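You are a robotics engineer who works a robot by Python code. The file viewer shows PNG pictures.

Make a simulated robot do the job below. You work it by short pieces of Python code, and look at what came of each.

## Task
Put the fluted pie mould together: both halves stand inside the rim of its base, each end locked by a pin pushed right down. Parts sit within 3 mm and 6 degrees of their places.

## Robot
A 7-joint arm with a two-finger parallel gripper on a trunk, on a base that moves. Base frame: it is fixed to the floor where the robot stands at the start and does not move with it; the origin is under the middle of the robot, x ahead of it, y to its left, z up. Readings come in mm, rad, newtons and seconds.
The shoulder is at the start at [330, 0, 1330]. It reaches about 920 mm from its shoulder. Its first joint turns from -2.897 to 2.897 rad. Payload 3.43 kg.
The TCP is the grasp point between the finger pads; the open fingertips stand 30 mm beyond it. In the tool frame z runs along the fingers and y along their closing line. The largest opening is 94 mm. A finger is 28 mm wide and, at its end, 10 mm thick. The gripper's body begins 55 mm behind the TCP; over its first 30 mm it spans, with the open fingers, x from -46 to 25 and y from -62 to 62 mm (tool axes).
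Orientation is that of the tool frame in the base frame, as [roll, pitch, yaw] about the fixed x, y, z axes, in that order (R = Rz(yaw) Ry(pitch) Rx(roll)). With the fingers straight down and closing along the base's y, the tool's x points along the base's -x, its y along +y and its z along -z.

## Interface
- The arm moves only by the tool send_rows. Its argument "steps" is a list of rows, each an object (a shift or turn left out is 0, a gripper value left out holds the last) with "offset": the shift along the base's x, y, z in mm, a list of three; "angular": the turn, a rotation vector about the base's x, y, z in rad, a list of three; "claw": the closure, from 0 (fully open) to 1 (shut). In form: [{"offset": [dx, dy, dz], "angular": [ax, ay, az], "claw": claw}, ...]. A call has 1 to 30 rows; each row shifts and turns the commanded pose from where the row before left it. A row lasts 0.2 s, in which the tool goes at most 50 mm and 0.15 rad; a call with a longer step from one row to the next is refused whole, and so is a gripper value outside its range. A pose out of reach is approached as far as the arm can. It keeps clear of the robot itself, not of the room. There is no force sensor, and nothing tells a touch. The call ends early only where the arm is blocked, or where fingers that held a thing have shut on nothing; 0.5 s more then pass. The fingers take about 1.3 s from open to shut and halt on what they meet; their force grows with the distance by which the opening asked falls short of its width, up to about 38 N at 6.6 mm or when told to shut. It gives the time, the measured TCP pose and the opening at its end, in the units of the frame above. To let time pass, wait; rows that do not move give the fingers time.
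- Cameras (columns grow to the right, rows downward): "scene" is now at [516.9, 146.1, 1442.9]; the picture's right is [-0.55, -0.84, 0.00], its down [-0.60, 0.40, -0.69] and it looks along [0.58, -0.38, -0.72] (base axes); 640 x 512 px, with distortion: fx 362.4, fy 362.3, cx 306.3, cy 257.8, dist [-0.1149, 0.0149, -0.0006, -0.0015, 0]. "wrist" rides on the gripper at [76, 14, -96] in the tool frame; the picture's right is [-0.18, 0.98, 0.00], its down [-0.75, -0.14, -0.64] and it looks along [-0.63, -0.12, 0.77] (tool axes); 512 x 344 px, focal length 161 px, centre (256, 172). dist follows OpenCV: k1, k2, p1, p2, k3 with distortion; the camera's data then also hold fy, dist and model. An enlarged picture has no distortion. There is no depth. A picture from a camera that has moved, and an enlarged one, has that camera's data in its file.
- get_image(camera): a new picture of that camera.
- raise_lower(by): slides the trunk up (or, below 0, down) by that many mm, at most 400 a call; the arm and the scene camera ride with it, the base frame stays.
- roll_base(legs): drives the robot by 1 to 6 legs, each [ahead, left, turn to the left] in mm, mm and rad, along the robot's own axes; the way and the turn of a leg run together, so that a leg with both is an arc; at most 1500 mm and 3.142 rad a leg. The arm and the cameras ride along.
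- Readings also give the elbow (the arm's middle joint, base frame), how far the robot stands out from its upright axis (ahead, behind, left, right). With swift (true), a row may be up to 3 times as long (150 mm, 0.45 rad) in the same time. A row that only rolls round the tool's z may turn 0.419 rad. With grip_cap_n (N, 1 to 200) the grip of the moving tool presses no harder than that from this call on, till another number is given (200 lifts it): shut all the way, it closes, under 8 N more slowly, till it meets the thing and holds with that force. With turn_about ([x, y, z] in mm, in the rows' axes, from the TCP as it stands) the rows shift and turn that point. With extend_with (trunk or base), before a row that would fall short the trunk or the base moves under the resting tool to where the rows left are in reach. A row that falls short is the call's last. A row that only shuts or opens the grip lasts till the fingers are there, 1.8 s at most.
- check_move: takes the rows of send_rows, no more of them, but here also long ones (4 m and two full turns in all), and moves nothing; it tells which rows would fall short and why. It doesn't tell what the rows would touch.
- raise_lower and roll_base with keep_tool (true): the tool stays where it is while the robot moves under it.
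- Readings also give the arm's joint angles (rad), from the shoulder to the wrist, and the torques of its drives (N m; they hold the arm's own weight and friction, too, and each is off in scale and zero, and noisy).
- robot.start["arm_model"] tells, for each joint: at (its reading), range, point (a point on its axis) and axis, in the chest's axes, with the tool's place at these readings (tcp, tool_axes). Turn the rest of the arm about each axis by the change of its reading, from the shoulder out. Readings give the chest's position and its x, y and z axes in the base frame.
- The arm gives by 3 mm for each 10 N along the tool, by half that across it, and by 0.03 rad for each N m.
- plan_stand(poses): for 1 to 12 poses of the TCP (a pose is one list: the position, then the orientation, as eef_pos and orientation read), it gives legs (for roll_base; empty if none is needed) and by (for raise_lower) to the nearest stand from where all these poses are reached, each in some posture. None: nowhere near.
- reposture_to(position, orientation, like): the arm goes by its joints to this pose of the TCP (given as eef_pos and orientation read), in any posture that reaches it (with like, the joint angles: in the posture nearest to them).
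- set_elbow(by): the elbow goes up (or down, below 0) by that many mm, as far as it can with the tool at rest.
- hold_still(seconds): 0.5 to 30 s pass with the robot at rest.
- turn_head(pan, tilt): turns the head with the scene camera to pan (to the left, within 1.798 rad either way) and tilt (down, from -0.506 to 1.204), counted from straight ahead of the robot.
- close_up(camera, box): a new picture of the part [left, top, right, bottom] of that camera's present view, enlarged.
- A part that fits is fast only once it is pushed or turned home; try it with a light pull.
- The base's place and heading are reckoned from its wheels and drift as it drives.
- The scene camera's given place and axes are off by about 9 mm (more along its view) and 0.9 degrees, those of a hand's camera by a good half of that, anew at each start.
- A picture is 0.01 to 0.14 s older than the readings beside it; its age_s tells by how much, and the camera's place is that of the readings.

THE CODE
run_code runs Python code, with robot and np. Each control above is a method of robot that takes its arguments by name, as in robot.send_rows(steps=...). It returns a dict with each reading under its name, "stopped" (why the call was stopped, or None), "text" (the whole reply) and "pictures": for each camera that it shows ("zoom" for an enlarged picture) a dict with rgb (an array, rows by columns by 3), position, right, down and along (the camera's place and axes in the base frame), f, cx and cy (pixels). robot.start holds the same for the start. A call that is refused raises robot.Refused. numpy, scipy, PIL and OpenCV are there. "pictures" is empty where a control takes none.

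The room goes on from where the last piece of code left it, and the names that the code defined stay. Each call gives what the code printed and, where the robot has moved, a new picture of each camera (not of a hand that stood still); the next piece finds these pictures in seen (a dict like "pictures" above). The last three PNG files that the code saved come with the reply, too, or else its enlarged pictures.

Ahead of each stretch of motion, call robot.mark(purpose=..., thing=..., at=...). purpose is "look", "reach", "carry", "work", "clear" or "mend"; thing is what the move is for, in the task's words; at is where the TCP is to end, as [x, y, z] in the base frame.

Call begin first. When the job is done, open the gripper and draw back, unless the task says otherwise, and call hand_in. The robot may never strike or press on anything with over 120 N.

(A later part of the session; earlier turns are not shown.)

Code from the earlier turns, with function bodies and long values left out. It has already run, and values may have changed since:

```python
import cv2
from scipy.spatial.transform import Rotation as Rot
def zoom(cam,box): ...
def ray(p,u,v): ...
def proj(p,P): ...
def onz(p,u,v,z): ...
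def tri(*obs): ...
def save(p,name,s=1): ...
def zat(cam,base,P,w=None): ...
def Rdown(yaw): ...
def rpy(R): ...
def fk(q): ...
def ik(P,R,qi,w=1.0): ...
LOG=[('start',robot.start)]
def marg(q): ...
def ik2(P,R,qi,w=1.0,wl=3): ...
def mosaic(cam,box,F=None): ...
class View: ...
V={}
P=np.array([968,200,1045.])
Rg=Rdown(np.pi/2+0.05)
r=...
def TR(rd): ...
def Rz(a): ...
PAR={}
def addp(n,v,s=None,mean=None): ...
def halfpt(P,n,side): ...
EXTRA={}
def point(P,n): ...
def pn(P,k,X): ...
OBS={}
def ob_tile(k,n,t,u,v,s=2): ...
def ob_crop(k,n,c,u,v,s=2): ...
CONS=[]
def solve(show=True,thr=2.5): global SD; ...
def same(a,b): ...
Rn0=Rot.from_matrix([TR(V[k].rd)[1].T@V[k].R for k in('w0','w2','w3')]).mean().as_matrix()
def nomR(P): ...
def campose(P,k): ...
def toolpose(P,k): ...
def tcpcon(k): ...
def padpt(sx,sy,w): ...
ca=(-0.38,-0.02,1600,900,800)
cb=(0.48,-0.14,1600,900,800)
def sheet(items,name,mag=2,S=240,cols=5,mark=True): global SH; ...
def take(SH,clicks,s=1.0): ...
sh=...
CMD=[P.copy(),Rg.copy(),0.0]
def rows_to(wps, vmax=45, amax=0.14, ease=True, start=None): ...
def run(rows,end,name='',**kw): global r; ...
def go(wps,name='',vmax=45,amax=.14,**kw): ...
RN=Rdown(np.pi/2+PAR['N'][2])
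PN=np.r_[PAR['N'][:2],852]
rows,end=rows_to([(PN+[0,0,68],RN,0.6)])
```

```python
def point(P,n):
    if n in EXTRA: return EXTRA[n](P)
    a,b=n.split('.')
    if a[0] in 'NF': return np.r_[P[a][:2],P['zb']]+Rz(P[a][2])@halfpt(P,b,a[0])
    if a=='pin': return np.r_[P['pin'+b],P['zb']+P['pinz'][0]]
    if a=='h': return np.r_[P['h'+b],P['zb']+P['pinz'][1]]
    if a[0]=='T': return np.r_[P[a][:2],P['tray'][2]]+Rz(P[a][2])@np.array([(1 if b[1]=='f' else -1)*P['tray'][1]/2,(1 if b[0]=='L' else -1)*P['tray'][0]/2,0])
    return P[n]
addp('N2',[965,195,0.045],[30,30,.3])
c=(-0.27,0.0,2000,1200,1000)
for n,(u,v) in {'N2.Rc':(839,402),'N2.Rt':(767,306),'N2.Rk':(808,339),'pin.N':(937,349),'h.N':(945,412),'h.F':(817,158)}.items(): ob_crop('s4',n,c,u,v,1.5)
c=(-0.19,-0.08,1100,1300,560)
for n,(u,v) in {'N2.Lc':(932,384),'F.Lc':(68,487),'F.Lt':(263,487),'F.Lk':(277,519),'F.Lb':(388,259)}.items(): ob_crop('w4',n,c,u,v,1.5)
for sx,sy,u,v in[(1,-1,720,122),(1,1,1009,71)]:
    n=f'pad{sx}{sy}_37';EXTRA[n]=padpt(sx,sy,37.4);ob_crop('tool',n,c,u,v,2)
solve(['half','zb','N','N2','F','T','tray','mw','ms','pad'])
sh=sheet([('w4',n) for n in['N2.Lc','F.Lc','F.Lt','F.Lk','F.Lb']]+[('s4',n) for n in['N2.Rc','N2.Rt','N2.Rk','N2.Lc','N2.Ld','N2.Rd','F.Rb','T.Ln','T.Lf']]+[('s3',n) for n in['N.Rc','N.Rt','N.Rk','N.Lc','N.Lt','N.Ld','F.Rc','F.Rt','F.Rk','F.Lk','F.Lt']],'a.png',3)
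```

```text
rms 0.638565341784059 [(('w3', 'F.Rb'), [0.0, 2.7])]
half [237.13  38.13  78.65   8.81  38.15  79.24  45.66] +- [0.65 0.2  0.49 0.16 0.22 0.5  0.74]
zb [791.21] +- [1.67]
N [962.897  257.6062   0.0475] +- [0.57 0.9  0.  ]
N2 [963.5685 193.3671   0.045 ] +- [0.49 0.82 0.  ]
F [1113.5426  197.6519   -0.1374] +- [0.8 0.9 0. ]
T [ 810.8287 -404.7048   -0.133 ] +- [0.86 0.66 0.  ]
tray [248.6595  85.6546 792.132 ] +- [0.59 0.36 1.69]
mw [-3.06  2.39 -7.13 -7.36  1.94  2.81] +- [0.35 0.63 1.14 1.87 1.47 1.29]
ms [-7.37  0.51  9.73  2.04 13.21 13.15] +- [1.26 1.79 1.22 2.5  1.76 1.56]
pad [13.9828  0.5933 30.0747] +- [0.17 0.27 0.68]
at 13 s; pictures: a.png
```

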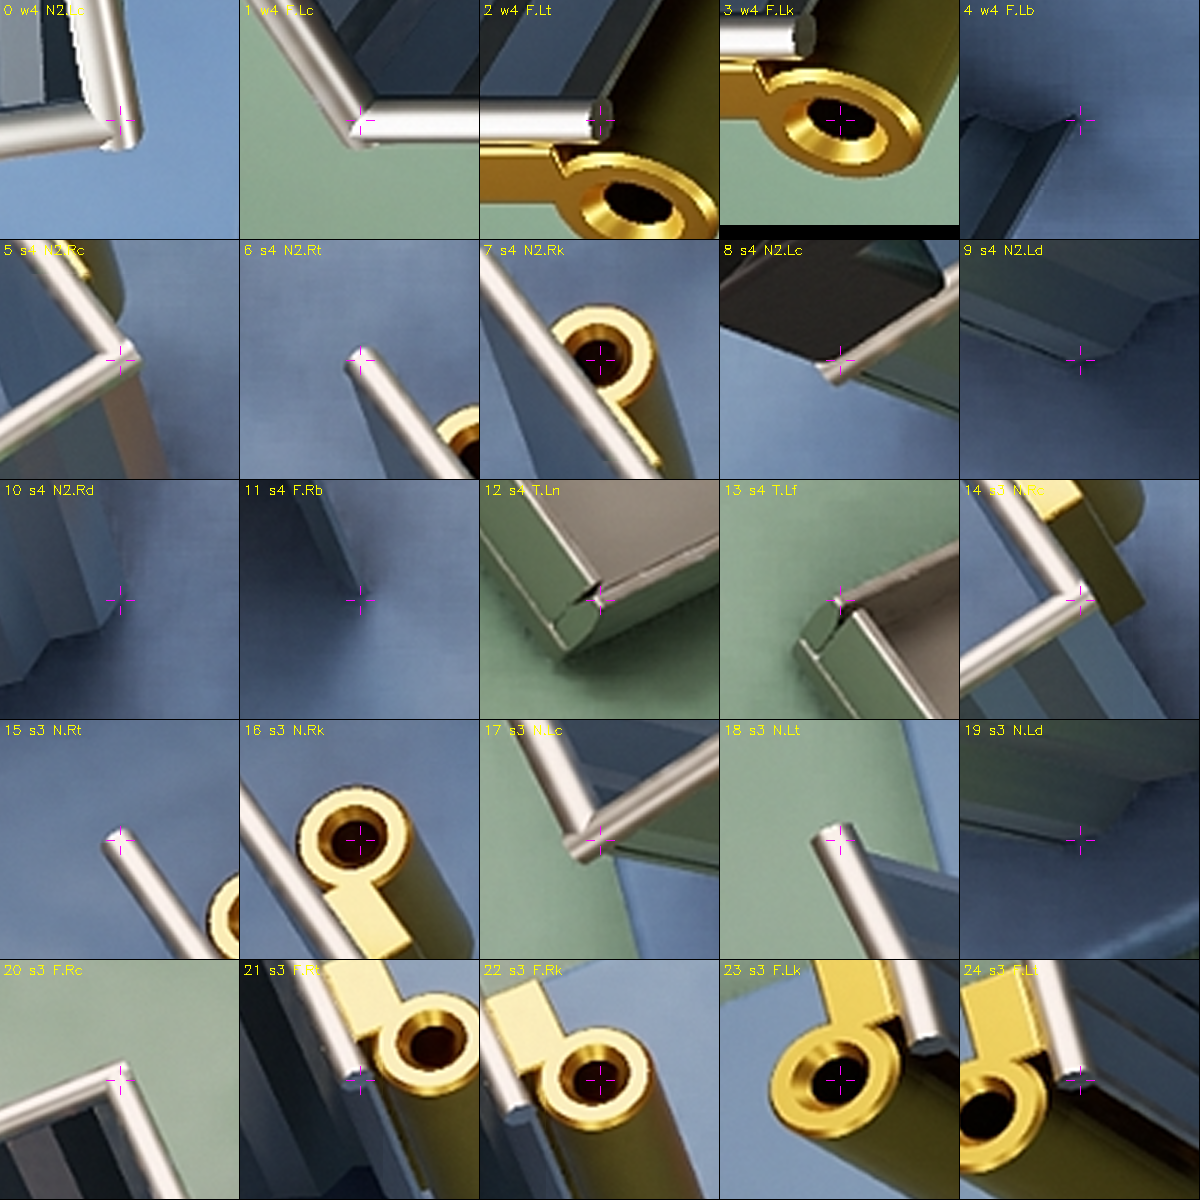

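```python
take(sh,[(119,123),(363,122),(601,120),(839,122),(120,358),(357,358),(602,355),(834,365),(599,600),(838,601),(1079,598),(114,839),(355,837),(591,842),(833,837),(117,1080),(353,1078),(595,1077),(833,1078),(1073,1081)],1.0)
for k in list(OBS):
    if k[0]=='s2' and k[1][-1]!='b': del OBS[k]
    elif k[1][-2:] in('Lb','Rb'): OBS[k]=(OBS[k][0],OBS[k][1]*2)
solve(['half','zb','N','N2','F','T','tray','mw','ms','pad'])
addp('tb',[248,84,782],10)
def tbpt(b): return lambda P:np.r_[P['T'][:2],P['tb'][2]]+Rz(P['T'][2])@np.array([(1 if b[1]=='f' else -1)*P['tb'][1]/2,(1 if b[0]=='L' else -1)*P['tb'][0]/2,0])
for b in('Ln','Lf','Rn','Rf'): EXTRA['tb.'+b]=tbpt(b)
addp('tf',[244,80,783.5],10)
def tfpt(b): return lambda P:np.r_[P['T'][:2],P['tf'][2]]+Rz(P['T'][2])@np.array([(1 if b[1]=='f' else -1)*P['tf'][1]/2,(1 if b[0]=='L' else -1)*P['tf'][0]/2,0])
for b in('Ln','Lf','Rn','Rf'): EXTRA['tf.'+b]=tfpt(b)
sh=sheet([(k,n) for k in('s0','s1','s3') for n in['T.Ln','T.Lf','tb.Ln','tb.Lf']]+[('s3','tf.Rf'),('s3','tb.Rn')]+[('w0',n) for n in['T.Ln','T.Lf','T.Rn','T.Rf','tf.Lf','tf.Rf','tb.Ln','tb.Rn']]+[('w2',n) for n in['tf.Lf','tf.Rf']],'a.png',4)
sh2=sheet([(k,n) for k in('s0','s1','s3','w0') for n in['pin.N','pin.F','h.N','h.F']]+[(k,n) for k in('s0','s1','w0') for n in['N.Rk','F.Rk','F.Lk']],'b.png',3)
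```

```text
rms 0.5806430741935584 []
half [237.33  38.19  78.94   8.82  38.17  79.6   46.29] +- [0.61 0.18 0.73 0.14 0.22 0.73 0.89]
zb [790.74] +- [1.7]
N [963.1823 257.8485   0.0473] +- [0.5  0.86 0.  ]
N2 [963.6557 193.4956   0.0457] +- [0.46 0.77 0.  ]
F [1113.9856  197.9198   -0.1376] +- [0.73 0.88 0.  ]
T [ 810.8406 -404.7333   -0.1335] +- [0.86 0.64 0.  ]
tray [248.9424  85.7034 791.7761] +- [0.52 0.31 1.61]
mw [-2.97  2.38 -7.27 -7.73  1.32  2.68] +- [0.34 0.63 1.14 1.9  1.41 1.28]
ms [-7.28  1.68 10.15  3.81 12.94 13.62] +- [1.14 1.71 1.19 2.37 1.69 1.55]
pad [13.992   0.6194 30.0284] +- [0.17 0.27 0.68]
at 13 s; pictures: a.png, b.png
```

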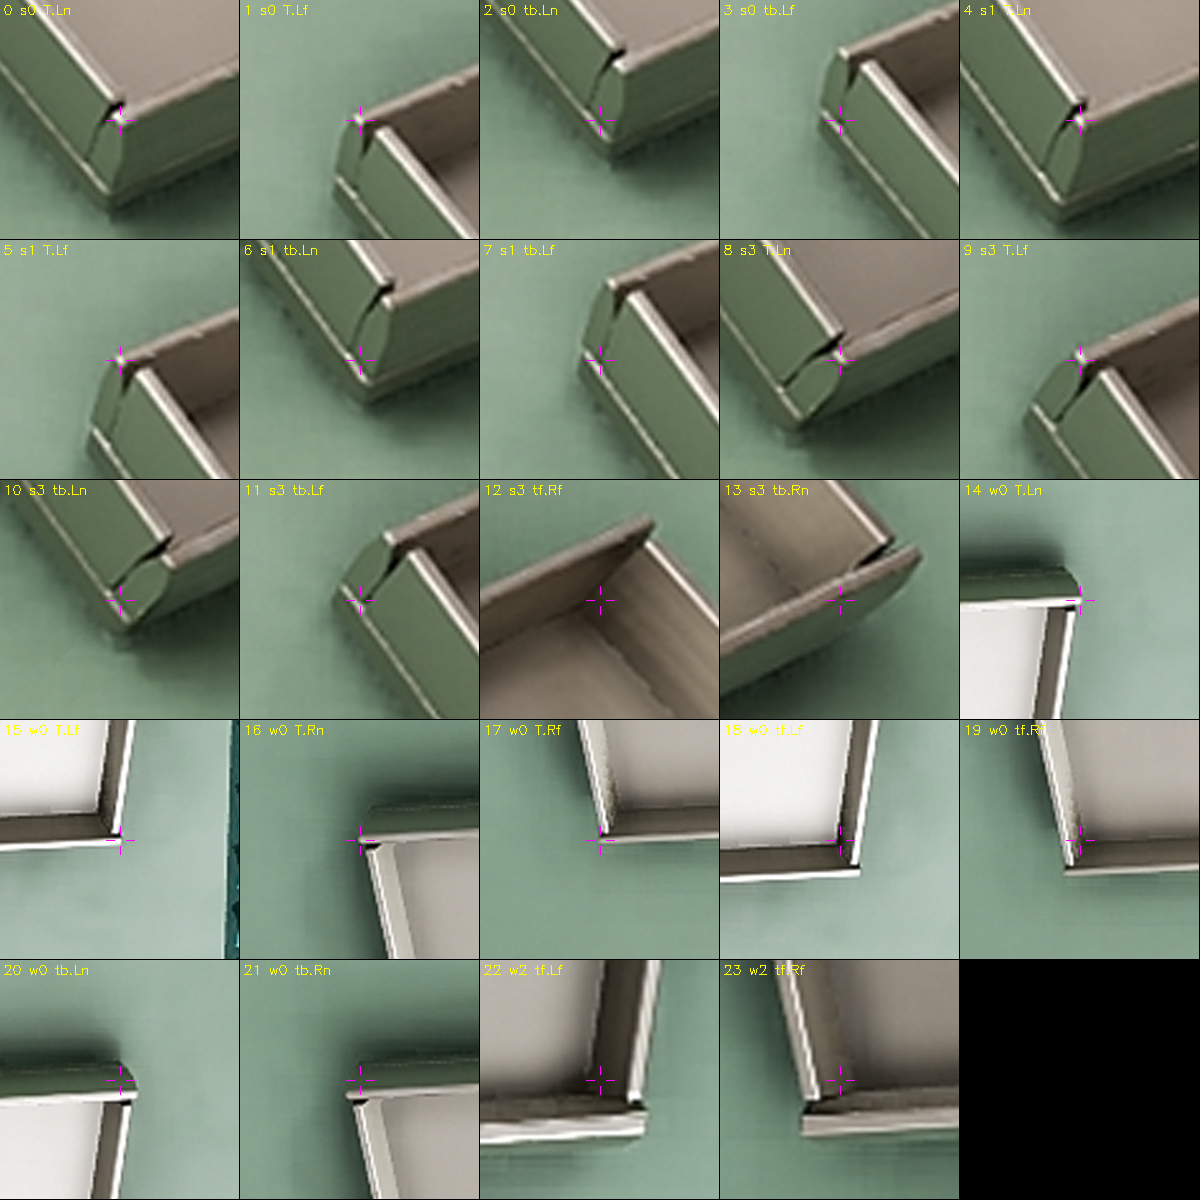

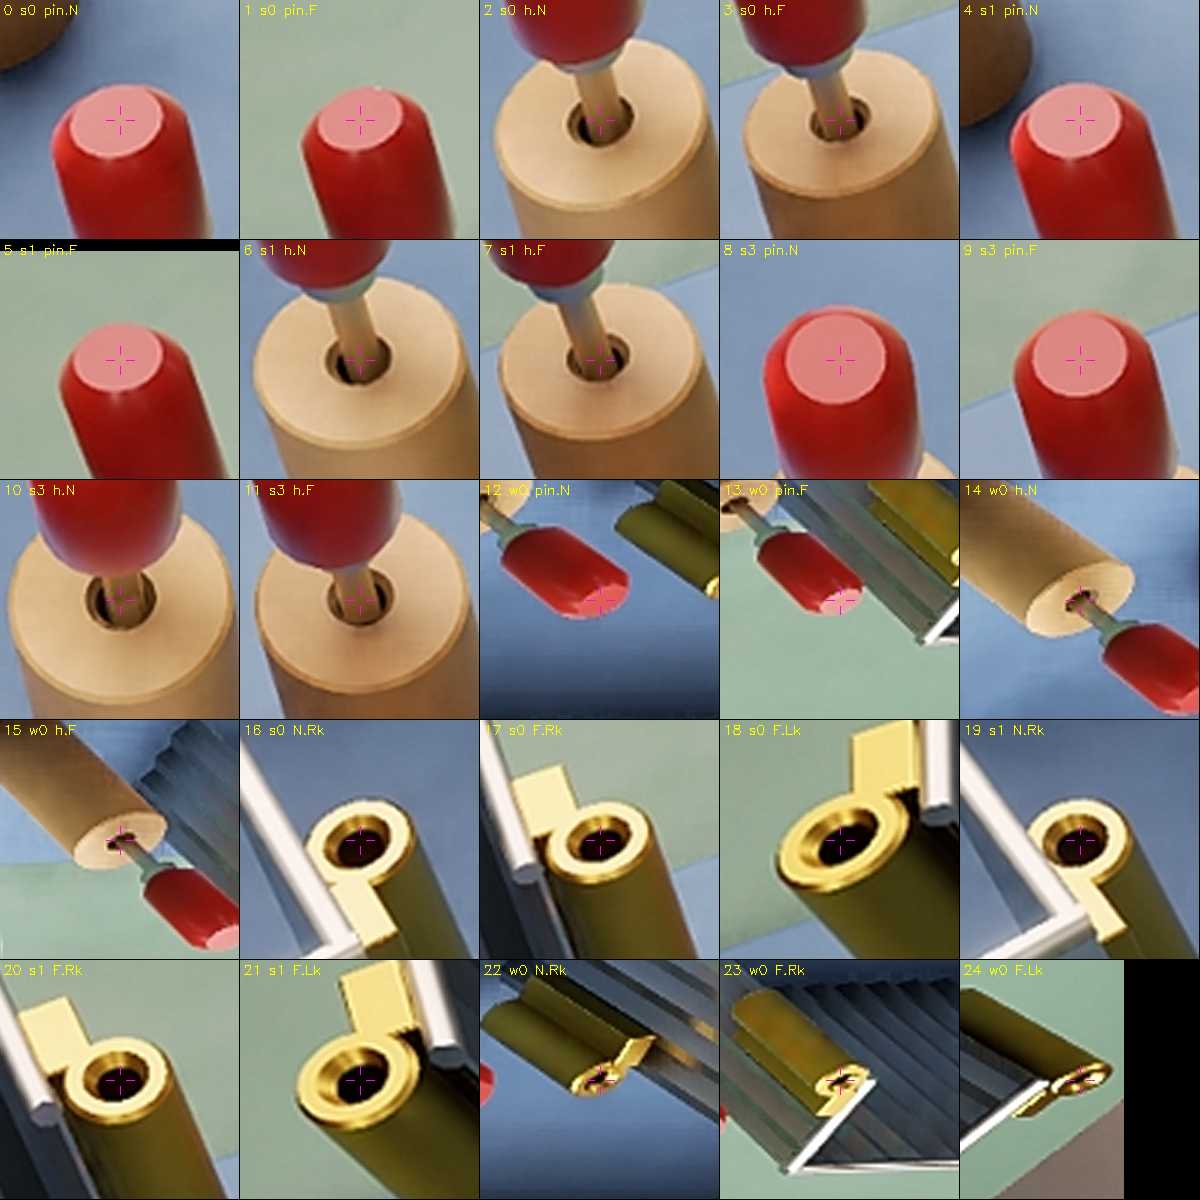

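```python
take(sh,[(119,119),(360,120),(610,143),(821,112),(1080,119),(121,360),(369,386),(583,351),(839,358),(1079,358),(128,627),(341,586),(587,616),(1082,601),(122,841),(358,841),(599,840),(838,843),(1087,841),(121,1062),(360,1063)],0.8)
take(sh,[(589,1078),(840,1075)],1.5)
take(sh2,[(117,121),(360,118),(601,120),(840,119),(1074,121),(118,357),(358,359),(599,358),(836,356),(1080,354),(121,600),(360,597),(601,600),(841,601),(1081,600),(121,841),(359,840),(599,840),(839,839),(1078,841),(116,1077),(355,1078),(597,1081),(842,1082),(1082,1080)],0.7)
solve(['half','zb','N','N2','F','T','tray','tb','tf','mw','ms','pad','pinN','pinF','hN','hF','pinz'])
for k in('w3','w4'):
    p,R=toolpose(PAR,k);print(k,p,Rot.from_matrix(R).as_euler('xyz').round(4).tolist(),V[k].rd['eef_pos'],V[k].rd['orientation'])
print(CMD[0],np.round(rpy(CMD[1]),4).tolist())
```

```text
rms 0.5817684294515075 []
half [237.29  38.2   78.96   8.8   38.21  79.84  46.21] +- [0.54 0.17 0.73 0.11 0.2  0.72 0.81]
zb [790.8] +- [1.62]
N [963.1391 257.6265   0.0473] +- [0.5  0.82 0.  ]
N2 [963.6416 193.343    0.0455] +- [0.45 0.74 0.  ]
F [1113.9462  197.6792   -0.1373] +- [0.69 0.84 0.  ]
T [ 810.4575 -404.6613   -0.1346] +- [0.82 0.59 0.  ]
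tray [248.8228  85.5732 792.5429] +- [0.48 0.25 1.49]
tb [247.9607  88.6915 781.5021] +- [0.61 0.3  1.51]
tf [242.4478  79.6536 783.1283] +- [1.04 0.64 1.74]
mw [-2.94  2.63 -7.38 -6.48  1.07  3.06] +- [0.33 0.61 1.1  1.77 1.35 1.22]
ms [-7.73  1.67  9.92  3.89 13.96 13.69] +- [1.01 1.17 1.07 1.62 1.44 1.39]
pad [13.9899  0.6422 29.9696] +- [0.17 0.27 0.67]
pinN [961.47  44.48] +- [0.51 0.6 ]
pinF [1059.03   33.41] +- [0.63 0.65]
hN [960.88  45.79] +- [0.52 0.59]
hF [1060.07   32.59] +- [0.64 0.65]
pinz [91.27 50.15] +- [0.77 0.76]
w3 [ 967.93  199.09 1044.55] [3.1407, 0.0003, -1.5189] [967.2, 199.0, 1044.0] [-3.141, 0.001, -1.519]
w4 [961.64 258.37 918.07] [3.1383, -0.0016, -1.5206] [962.2, 258.7, 917.9] [3.138, -0.002, -1.522]
[962.63 258.58 920.  ] [3.1416, 0.0, -1.522]
at 13 s; pictures: none, as the robot has not moved
```

```python
RN=Rdown(np.pi/2+PAR['N2'][2]);PN=np.r_[PAR['N2'][:2],855]
robot.mark(purpose='reach',thing='near half of the pie mould',at=PN.tolist())
go([(PN+[-0.5,12,30],RN,0.6),(PN,)],'atN',vmax=30);
```

```text
atN stopped None t 14.1 pos [962.8 193.1 854.7] err [-0.84 -0.24 -0.3 ] [-2.2   4.5  -2.74] w 37.3 
 q [0.367, 1.208, -2.039, 1.826, 1.079, -1.248, 0.017] tq [0.76, 16.89, 8.22, 3.48, -1.11, -0.11, -0.09] chest [554.9, -26.4, 1329.9]
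at 14 s; pictures: scene, wrist
```

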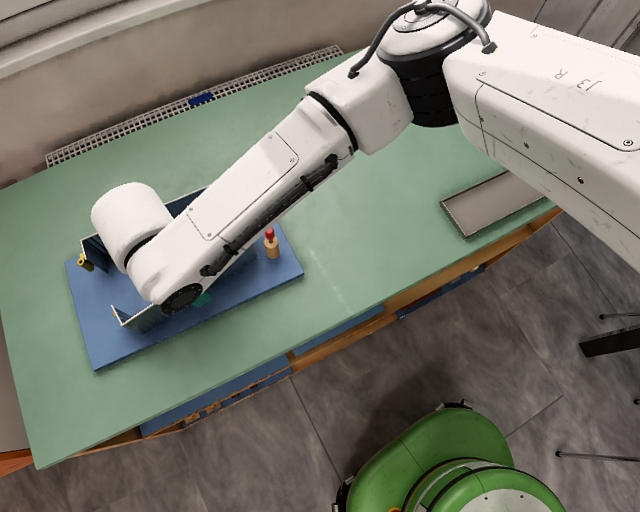

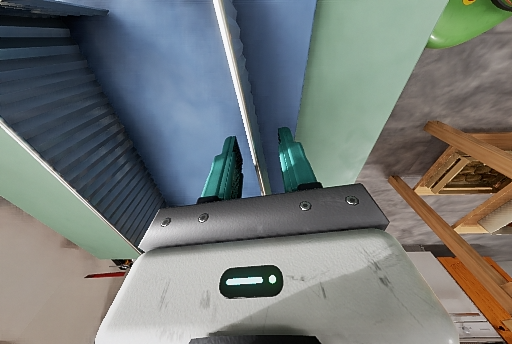

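```python
def snap(i,sb=(),wb=()):
    if sb:
        V[f's{i}']=View(f's{i}','scene',sum([mosaic('scene',b) for b in sb],[]),r);addp(f'es{i}',np.zeros(6),[.6,.6,.6,.0012,.0012,.0012])
        if abs(r['chest position'][2]-1330)<1.5: CONS.append(same('s3',f's{i}'))
    if wb:
        V[f'w{i}']=View(f'w{i}','wrist',sum([mosaic('wrist',b) for b in wb],[]),r);addp(f'ew{i}',np.zeros(6),[.6,.6,.6,.0012,.0012,.0012]);CONS.append(tcpcon(f'w{i}'))
snap(5,[[70,245,177,340]],[[60,0,146,58],[205,0,291,200]])
run([{'claw':1.0}],[CMD[0],CMD[1],1.0],'gripN')
snap(6,[[70,245,177,340]],[[60,0,146,58],[205,0,291,200]])
solve([])
sh=sheet([(k,n) for k in('s5','s6') for n in['N2.Lc','N2.Lt','N2.Ld','F.Lk']]+[('w5','F.Rb'),('w6','F.Rb')],'a.png',3)
def line(im,k,c,A,B,col=(255,0,255),P=None):
    u=(pn(P or PAR,k,np.array([A,B]))-c[:2])*c[2]+np.array(c[3:5])/2
    cv2.line(im,tuple(int(round(x*16)) for x in u[0]),tuple(int(round(x*16)) for x in u[1]),col,1,cv2.LINE_AA,4)
c=(-0.05,-0.45,900,480,1130);ims=[]
for k in('w5','w6'):
    im=V[k].crop(*c);a,b=point(PAR,'N2.Rc'),point(PAR,'N2.Lc');line(im,k,c,a+.1*(b-a),b);ims.append(im)
save(np.hstack(ims),'b.png')
```

```text
gripN stopped None t 15.1 pos [964.  193.1 854. ] err [ 0.36 -0.24 -1.  ] [-2.2   4.5  -2.74] w 6.9 
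 q [0.367, 1.208, -2.039, 1.827, 1.079, -1.25, 0.016] tq [0.46, 17.39, 9.14, 3.32, -1.08, -0.04, 0.04] chest [554.9, -26.4, 1329.9]
rms 0.5817829226889422 []
at 15 s; pictures: scene, wrist, a.png, b.png
```

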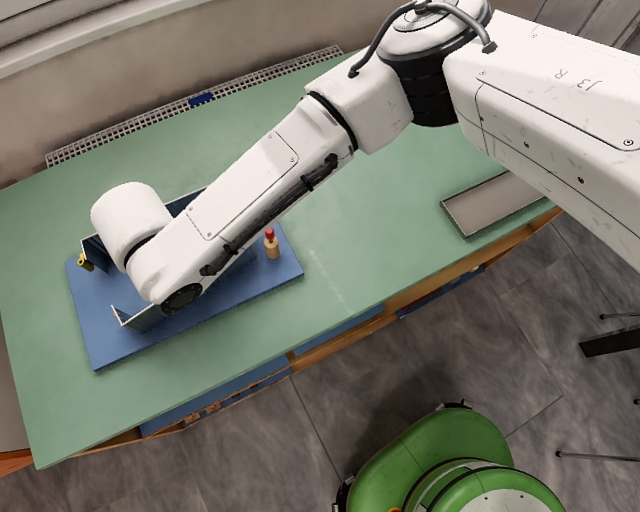

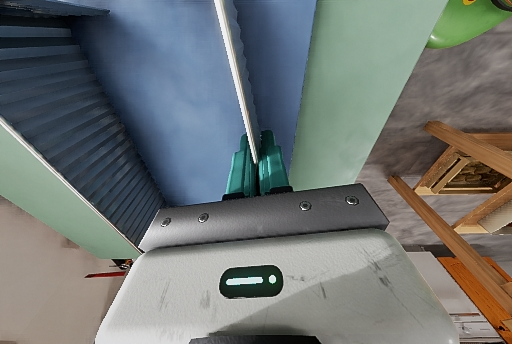

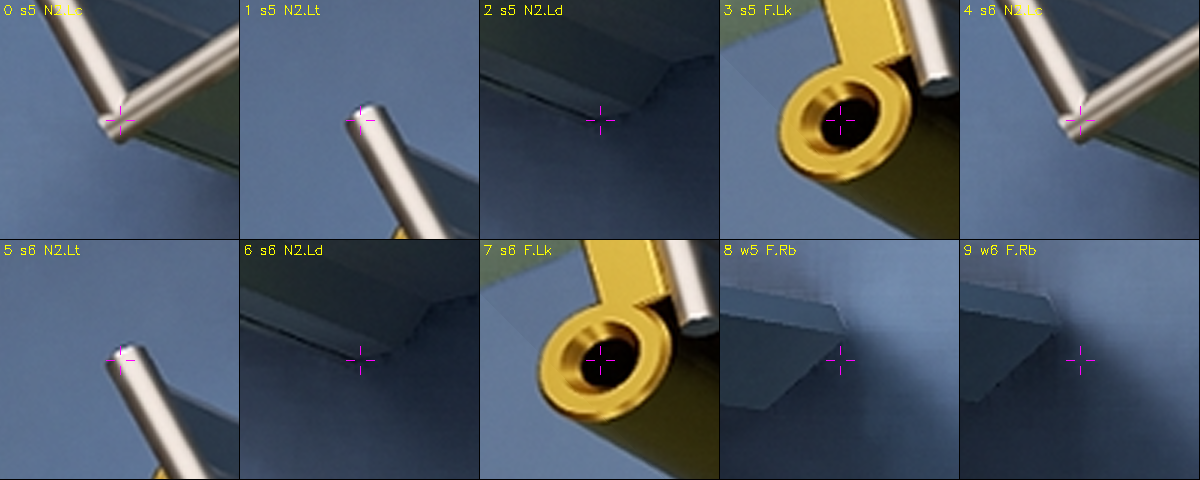

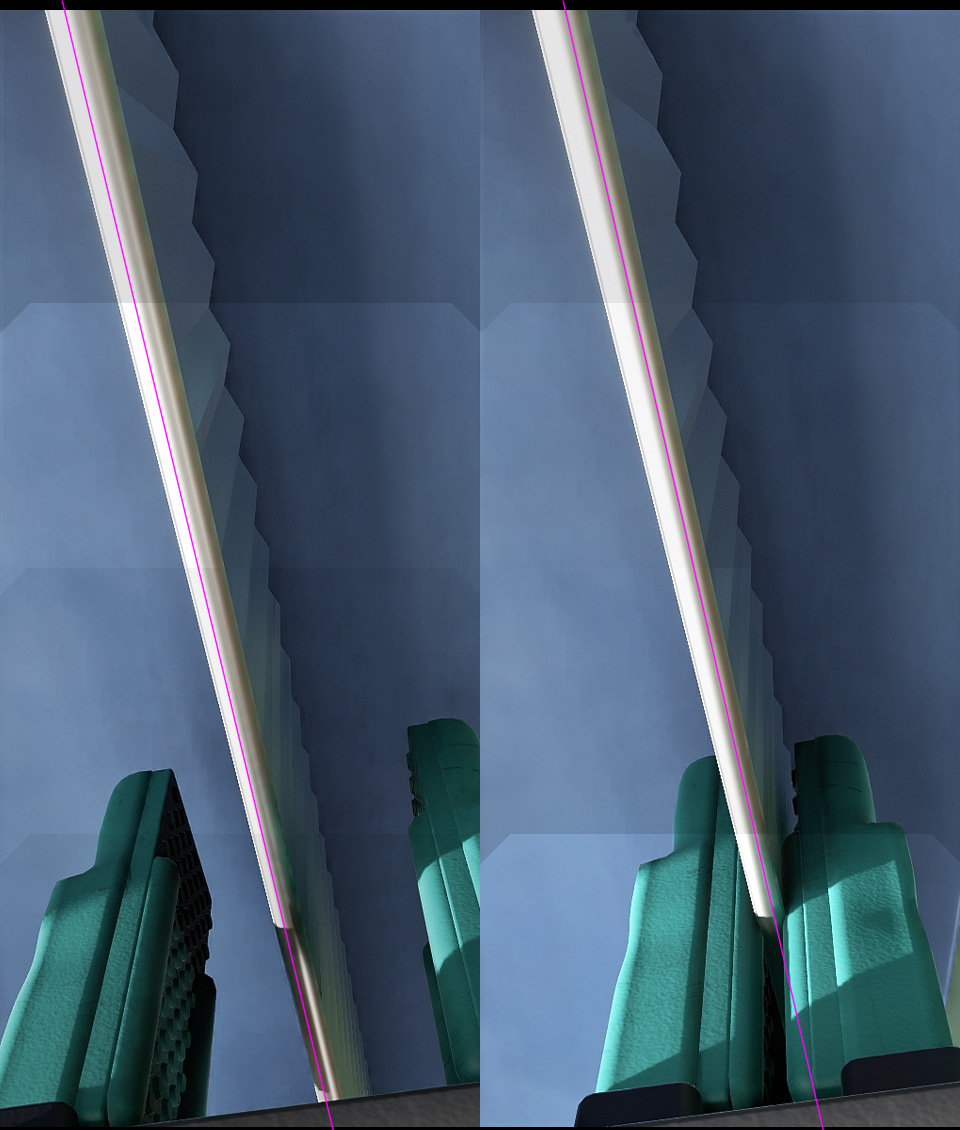

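```python
take(sh,[(122,119),(364,116),(845,120)],1.0)
def rect(k,O,ex,ey,xr,yr,s,P=None,src=None):
    xs=np.arange(xr[0],xr[1],1/s[0])+.5/s[0];ys=np.arange(yr[0],yr[1],1/s[1])+.5/s[1]
    X=np.asarray(O)+xs[None,:,None]*np.asarray(ex)+ys[:,None,None]*np.asarray(ey)
    xy=pn(P or PAR,k,X);return V[src or k].samp(xy[...,0],xy[...,1]),xs,ys
def beadfit(k,obj,yr,src=None,O=None,Z=None,hw=4.5):
    if O is None: Z=Rz(PAR[obj][2]);O=np.r_[PAR[obj][:2],PAR['zb']+PAR['half'][2]]
    im,xs,ys=rect(k,O,Z[:,0],Z[:,1],(-hw,hw),yr,(30,8),src=src);out=[]
    f=im.astype(float);g=f[...,0]-0.6*f[...,2]
    for i in range(8,len(ys)-8,48):
        pr=cv2.GaussianBlur(g[i-8:i+8].mean(0)[None],(0,0),2)[0];d=np.gradient(pr);out.append((ys[i],xs[d.argmax()],xs[d.argmin()]))
    return im,np.array(out),O,Z
ims=[]
for k,obj,yr in[('w3','N',(-110,110)),('w4','N2',(-20,110)),('w5','N2',(-82,-15)),('w6','N2',(-82,-15))]:
    im,o,O,Z=beadfit(k,obj,yr);print(k);print(o.T);ims.append(cv2.resize(im,(270,900)))
save(np.hstack(ims),'a.png')
```

```text
w3
[[-108.94 -102.94  -96.94  -90.94  -84.94  -78.94  -72.94  -66.94  -60.94  -54.94  -48.94  -42.94  -36.94  -30.94  -24.94  -18.94  -12.94   -6.94   -0.94
     5.06   11.06   17.06   23.06   29.06   35.06   41.06   47.06   53.06   59.06   65.06   71.06   77.06   83.06   89.06   95.06  101.06  107.06]
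 [  -1.88   -1.05   -1.02   -1.88   -1.88   -1.88   -1.85   -1.88   -1.88   -1.05   -1.12   -1.08   -1.88   -1.88   -1.05   -1.85   -0.95   -1.85   -1.85
    -0.95   -1.82   -0.95   -0.95   -0.92   -0.88   -0.95   -0.92   -0.88   -1.02   -0.95   -0.95   -0.95   -0.95   -0.95   -0.95   -0.98   -1.02]
 [   1.85    1.88    1.92    1.88    1.92    1.92    1.92    1.95    1.95    1.88    1.88    1.92    1.92    1.92    1.92    1.95    1.95    1.95    1.95
     1.95    1.98    1.98    1.98    1.98    2.02    1.98    1.98    1.95    1.95    1.98    2.02    2.02    1.98    1.98    1.98    1.98    2.02]]
w4
[[-18.94 -12.94  -6.94  -0.94   5.06  11.06  17.06  23.06  29.06  35.06  41.06  47.06  53.06  59.06  65.06  71.06  77.06  83.06  89.06  95.06 101.06 107.06]
 [ -1.62  -1.62  -1.62  -1.62  -1.62  -1.62  -1.62  -1.62  -1.62  -1.62  -1.62  -1.62  -1.62  -1.62  -1.62  -0.65  -0.65  -0.68  -0.68  -0.68   3.18   3.88]
 [  2.12   2.12   2.12   2.12   2.12   2.12   2.12   2.12   2.12   2.12   2.12   2.12   2.12   2.15   2.12   2.12   2.12   2.12   2.12   2.12   2.15   2.12]]
w5
[[-80.94 -74.94 -68.94 -62.94 -56.94 -50.94 -44.94 -38.94 -32.94 -26.94 -20.94]
 [ -2.38  -2.38  -2.42  -2.42  -2.42  -2.42  -2.45  -2.45  -0.45  -1.35  -1.35]
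 [  1.32   1.28   1.28   1.28   1.28   1.25   1.25   1.25   1.25   1.25   1.22]]
w6
[[-80.94 -74.94 -68.94 -62.94 -56.94 -50.94 -44.94 -38.94 -32.94 -26.94 -20.94]
 [ -1.45  -1.45  -1.45  -1.45  -1.45  -1.42  -1.42  -1.42  -1.42  -0.32  -0.28]
 [  2.25   2.25   2.25   2.25   2.25   2.25   2.25   2.28   2.28   2.28   2.28]]
at 15 s; pictures: a.png
```

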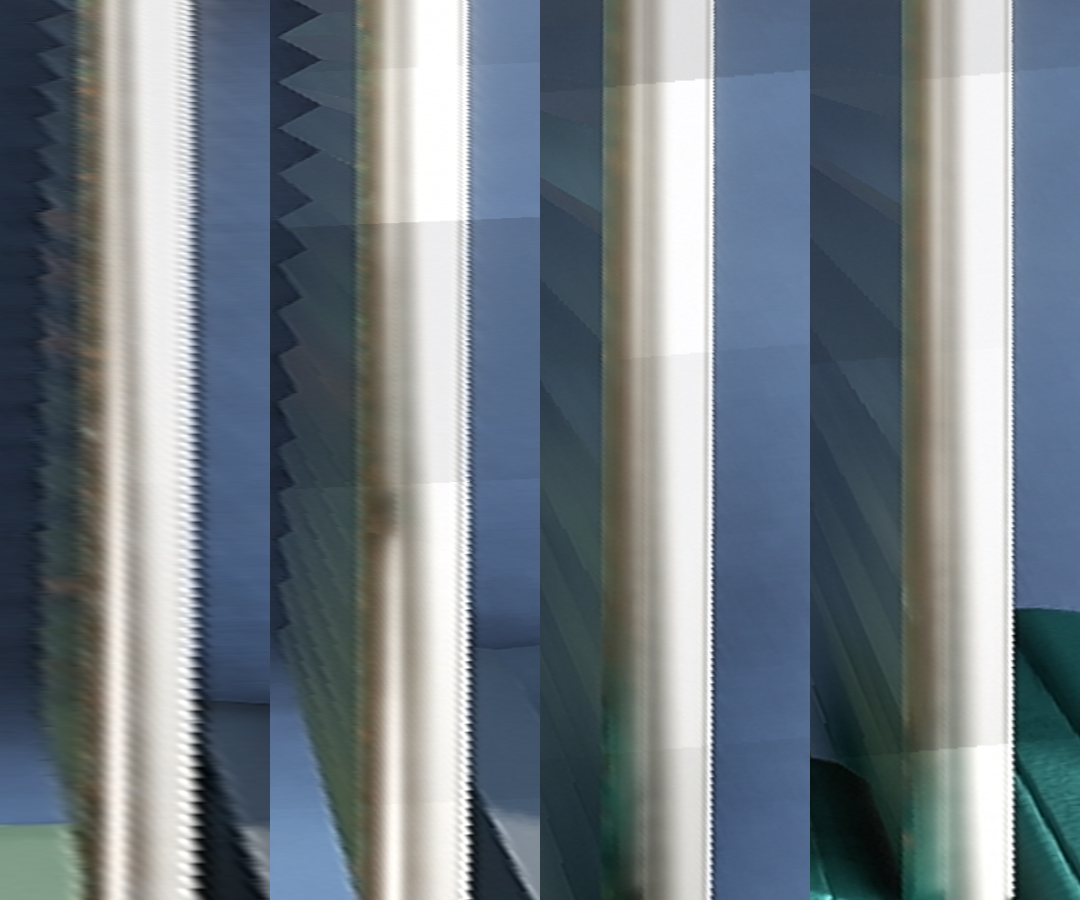

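```python
def linecon(k,obj,samples,s=0.08):
    Z=Rz(PAR[obj][2]);O=np.r_[PAR[obj][:2],PAR['zb']+PAR['half'][2]]
    xy=np.array([pn(PAR,k,O+Z@[x,y,0]) for y,x in samples])
    def f(P):
        C,R=campose(P,k);Z=Rz(P[obj][2]);O=np.r_[P[obj][:2],P['zb']+P['half'][2]]
        d=np.c_[xy,np.ones(len(xy))]@R.T;n=np.cross(d,Z[:,1]);n/=np.linalg.norm(n,axis=1)[:,None]
        return n@(O-C)/s
    return f
CONS+= [linecon('w3','N',[(-100,0.0),(100,0.12)]),linecon('w4','N2',[(-15,.25),(95,.25)]),linecon('w5','N2',[(-80,-.54),(-25,-.61)]),same('w5','w6')]
take(sh,[(847,331)],4)
solve(['half','zb','N2','F','T','tray','tf','mw'])
p6,R6=toolpose(PAR,'w6');print(p6,Rot.from_matrix(R6@CMD[1].T).as_rotvec()*1e3)
HN=(R6.T@(np.r_[PAR['N2'][:2],PAR['zb']]-p6),R6.T@Rz(PAR['N2'][2]));print(HN[0],HN[1].round(4).tolist())
ZT=Rz(PAR['T'][2]);zfloor=782.3
tgtN=np.r_[PAR['T'][:2],zfloor]+ZT@[-38.2,0,0]
RtN=ZT@HN[1].T;PtN=tgtN-RtN@HN[0];print(tgtN,PtN,rpy(RtN))
wps=[(CMD[0]+[0,0,40],),(CMD[0]+[-10,0,105],),([925,140,975],),([850,-120,965],Rdown(np.pi/2-0.06)),(PtN+[12,70,75],RtN),(PtN+[0,0,35],RtN)]
rows,end=rows_to(wps);print(len(rows),robot.check_move(steps=rows)['text'])
q=np.array(r['joint angles']);ch=np.array(r['chest position'])
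for w in wps:
    q,e=ik2(np.array(w[0])-ch,RtN,q);print(q,e,fk(q)[2][3]+ch)
```

```text
rms 0.5896335209866367 []
half [237.22  38.19  78.86   8.77  38.2   79.73  46.13] +- [0.51 0.15 0.6  0.11 0.18 0.59 0.71]
zb [790.88] +- [1.46]
N2 [963.7861 193.0318   0.0454] +- [0.33 0.67 0.  ]
F [1113.9115  197.4043   -0.137 ] +- [0.58 0.79 0.  ]
T [ 810.4909 -404.7028   -0.1347] +- [0.79 0.57 0.  ]
tray [248.7223  85.5381 792.6821] +- [0.45 0.24 1.45]
tf [242.3308  79.6103 783.2823] +- [1.02 0.63 1.69]
mw [-2.86  2.61 -7.23 -6.5   0.89  3.09] +- [0.31 0.6  1.09 1.68 1.25 1.19]
[963.51 193.28 854.78] [-2.8   3.9  -2.56]
[ 0.09 -0.52 63.9 ] [[-0.0025, -1.0, 0.0026], [-1.0, 0.0025, 0.004], [-0.004, -0.0026, -1.0]]
[ 772.64 -399.57  782.3 ] [ 772.41 -399.28  846.2 ] [np.float64(3.137568274088563), np.float64(-0.002624215313818734), np.float64(-1.7079324950827872)]
18 every row is in reach
[ 0.41  1.2  -1.94  1.9   1.09 -1.37  0.18] 0.009760761195561372 [ 881.04 -129.34 1182.32]
[ 0.41  1.34 -1.89  2.05  1.22 -1.4   0.27] 0.011619143805335411 [ 897.02 -138.36 1234.1 ]
[ 0.57  1.39 -1.94  2.23  1.2  -1.4   0.29] 0.023704691169096355 [ 878.27 -193.07 1249.75]
[ 1.41  1.41 -2.14  2.5   1.02 -1.38 -0.24] 0.06812267092195792 [ 642.99 -380.14 1252.61]
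[ 1.92  1.35 -2.11  2.23  1.05 -1.31 -1.  ] 0.024923677227275724 [ 461.05 -373.26 1230.72]
[ 1.98  1.23 -2.05  1.99  1.05 -1.31 -1.26] 0.012763608447049183 [ 448.97 -355.66 1190.95]
at 15 s; pictures: scene, wrist
```

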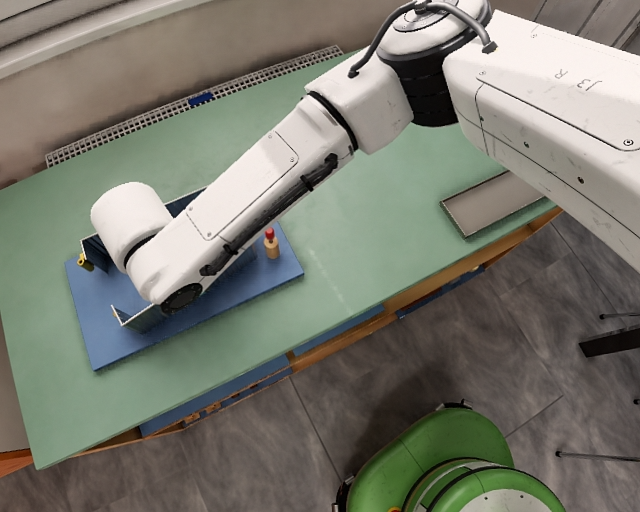

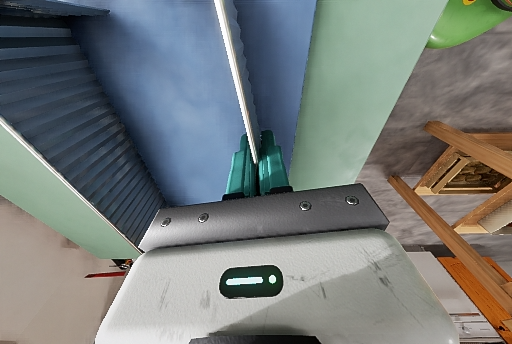

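```python
wps=[(CMD[0]+[0,0,40],),(CMD[0]+[-6,0,105],),([940,150,975],),([885,-110,960],Rdown(np.pi/2-0.06)),(PtN+[20,60,70],RtN),(PtN+[0,0,50],RtN)]
robot.mark(purpose='carry',thing='near half of the pie mould',at=PtN.tolist())
go(wps,'hoverN');
```

```text
hoverN stopped None t 19.2 pos [ 773.1 -399.2  894.7] err [ 0.69  0.08 -1.5 ] [ 0.97  2.46 -1.07] w 6.8 
 q [1.798, 1.578, -2.293, 2.035, 1.203, -0.941, -1.073] tq [0.37, 19.09, 7.99, 1.49, -1.11, -0.13, 0.08] chest [554.6, -27.3, 1327.9]
at 19 s; pictures: scene, wrist
```

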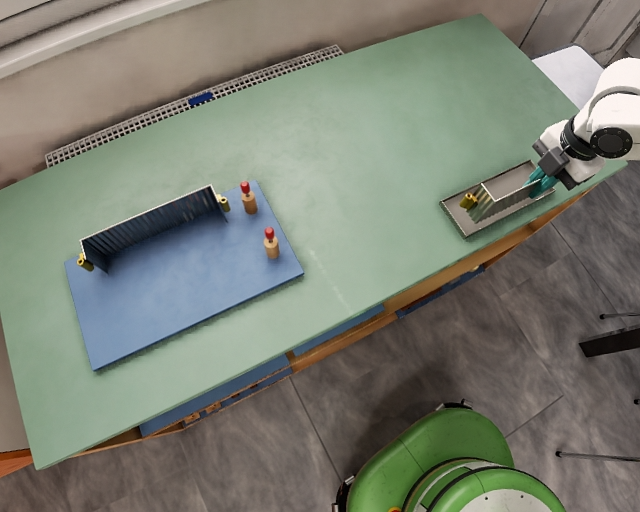

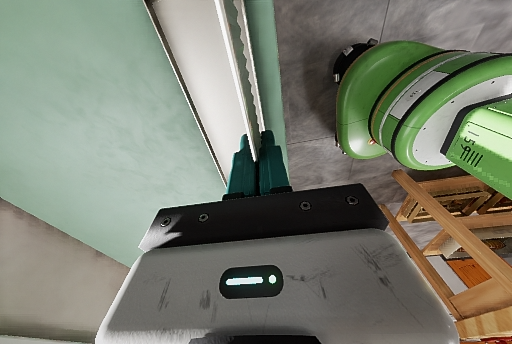

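```python
snap(7,[[432,140,600,245],[185,172,292,265],[55,225,162,310]],[[138,0,300,200]])
def held(k,H,side,tag):
    for b in('Lc','Lt','Lk','Lb','Ld','Rc','Rt','Rk','Rb','Rd'):
        def f(P,b=b):
            p,R=toolpose(P,k);return p+R@(H[0]+H[1]@halfpt(P,b,side))
        EXTRA[f'{tag}.{b}']=f
held('w7',HN,'N','H7')
sh=sheet([('s7',n) for n in['T.Ln','T.Lf','T.Rn','T.Rf','pin.N','pin.F','h.N','h.F','F.Rk','F.Lk','H7.Lc','H7.Lt','H7.Lk','H7.Lb','H7.Ld']],'a.png',3)
def drawtray(im,k,c,T='T'):
    for pre,col in((T,(255,0,255)),('tf',(0,200,0))):
        for a,b in(('Ln','Lf'),('Lf','Rf'),('Rf','Rn'),('Rn','Ln')): line(im,k,c,point(PAR,f'{pre}.{a}'),point(PAR,f'{pre}.{b}'),col)
def drawhalf(im,k,c,H):
    for a,b in(('Lt','Lc'),('Lc','Rc'),('Rc','Rt'),('Lb','Ld'),('Ld','Rd'),('Rd','Rb'),('Lb','Lt'),('Rb','Rt')): line(im,k,c,point(PAR,f'{H}.{a}'),point(PAR,f'{H}.{b}'),(255,0,0))
c=(-0.23,-0.45,900,920,1130);im=V['w7'].crop(*c);drawtray(im,'w7',c);drawhalf(im,'w7',c,'H7');save(im,'b.png')
c=(0.6,-0.19,2400,1200,800);im=V['s7'].crop(*c);save(im,'c.png')
```

```text
at 19 s; pictures: a.png, b.png, c.png
```

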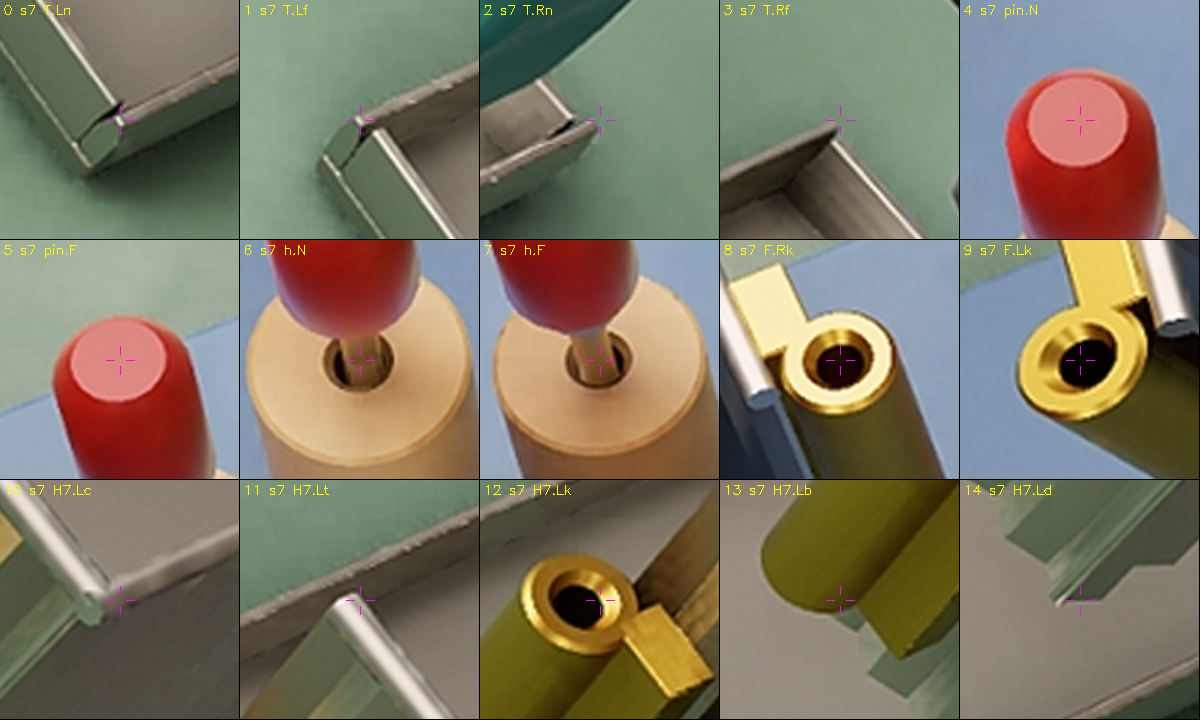

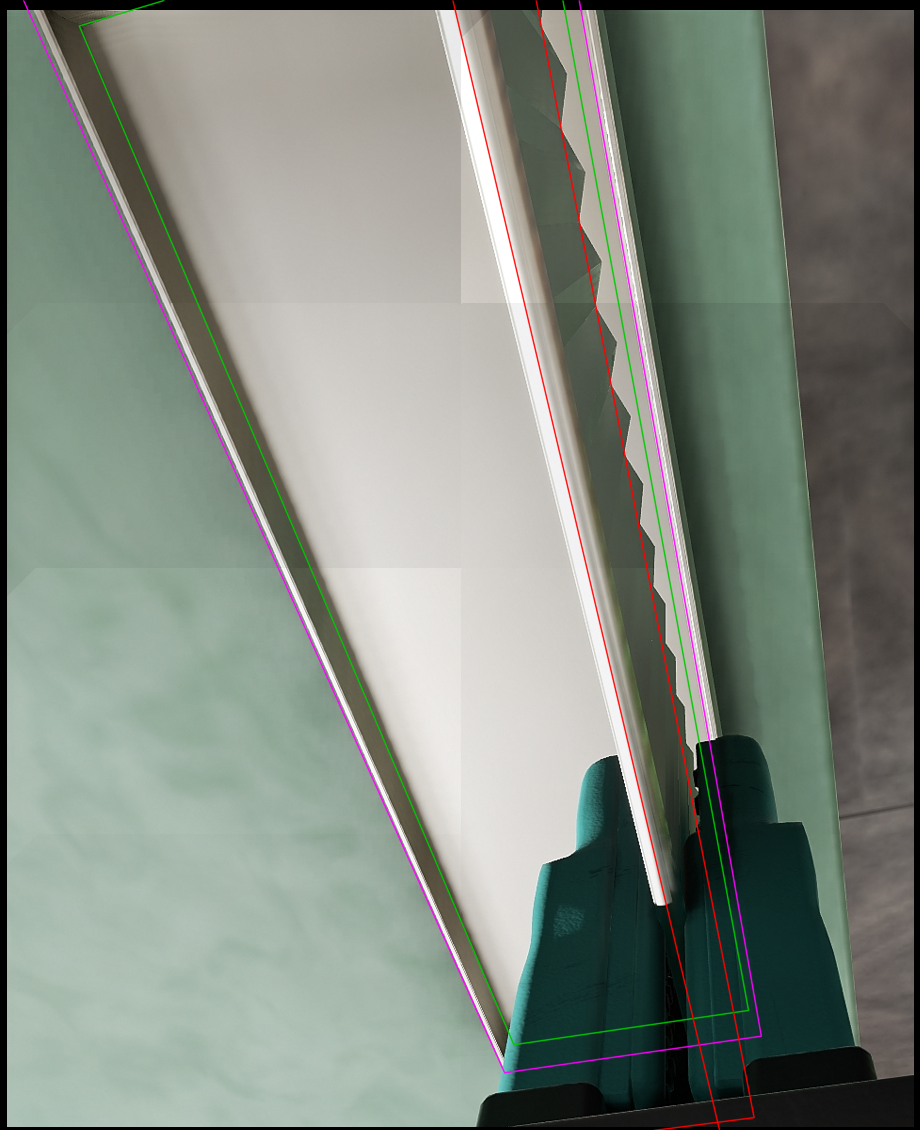

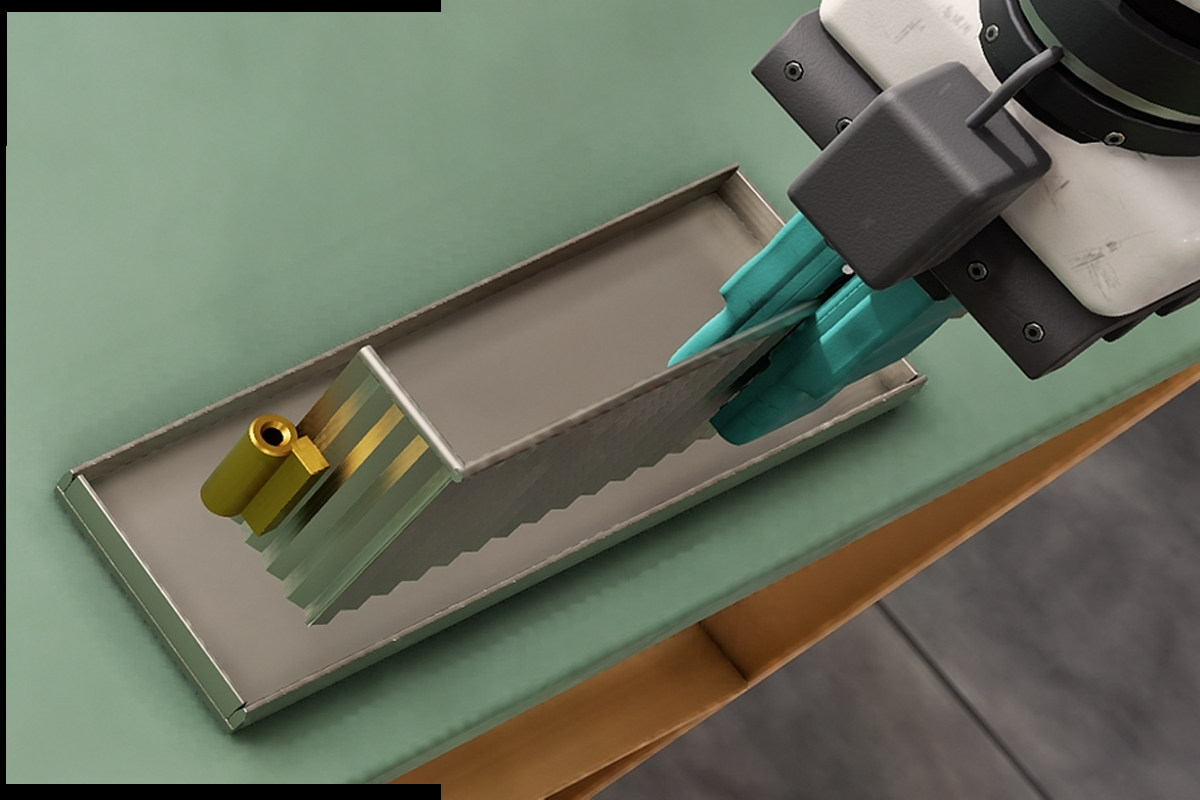

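```python
take(sh,[(120,120),(360,121),(599,123),(837,125),(1078,119),(118,360),(358,360),(599,359),(839,358),(1082,360)],1.0)
shH=sh
ims=[]
for k,obj in(('w3','N'),('w4','N2'),('w5','N2'),('s3','N'),('s4','N2'),('w3','F'),('w5','F'),('s3','F')):
    Z=Rz(PAR[obj][2]);im,xs,ys=rect(k,np.r_[PAR[obj][:2],PAR['zb']],Z[:,0],Z[:,1],(-8,8),(-130,60),(10,5));im=(255*(im/255.)**.6).astype(np.uint8)
    im[::2,80]=(255,0,0);im[int((130-118.6)*5),::2]=(255,0,0);cv2.putText(im,k+obj,(3,14),0,.5,(255,255,0));ims.append(im)
save(np.hstack(ims),'a.png')
ims=[]
for z in (792.7,782.5):
    im,xs,ys=rect('w7',np.r_[PAR['T'][:2],z],ZT[:,0],ZT[:,1],(-50,-34),(-130,130),(20,4));im[::2,int((50-42.77)*20)]=(255,0,255);im[::2,int((50-39.8)*20)]=(0,200,0);ims.append(im)
    im,xs,ys=rect('w7',np.r_[PAR['T'][:2],z],ZT[:,0],ZT[:,1],(34,50),(-130,130),(20,4));im[::2,int((42.77-34)*20)]=(255,0,255);im[::2,int((39.8-34)*20)]=(0,200,0);ims.append(im)
save(np.hstack(ims),'b.png')
c=(-0.6,-1.0,3000,900,500);im=V['w7'].crop(*c);im=(255*(im/255.)**.7).astype(np.uint8);drawtray(im,'w7',c);save(im,'c.png')
```

```text
at 19 s; pictures: a.png, b.png, c.png
```

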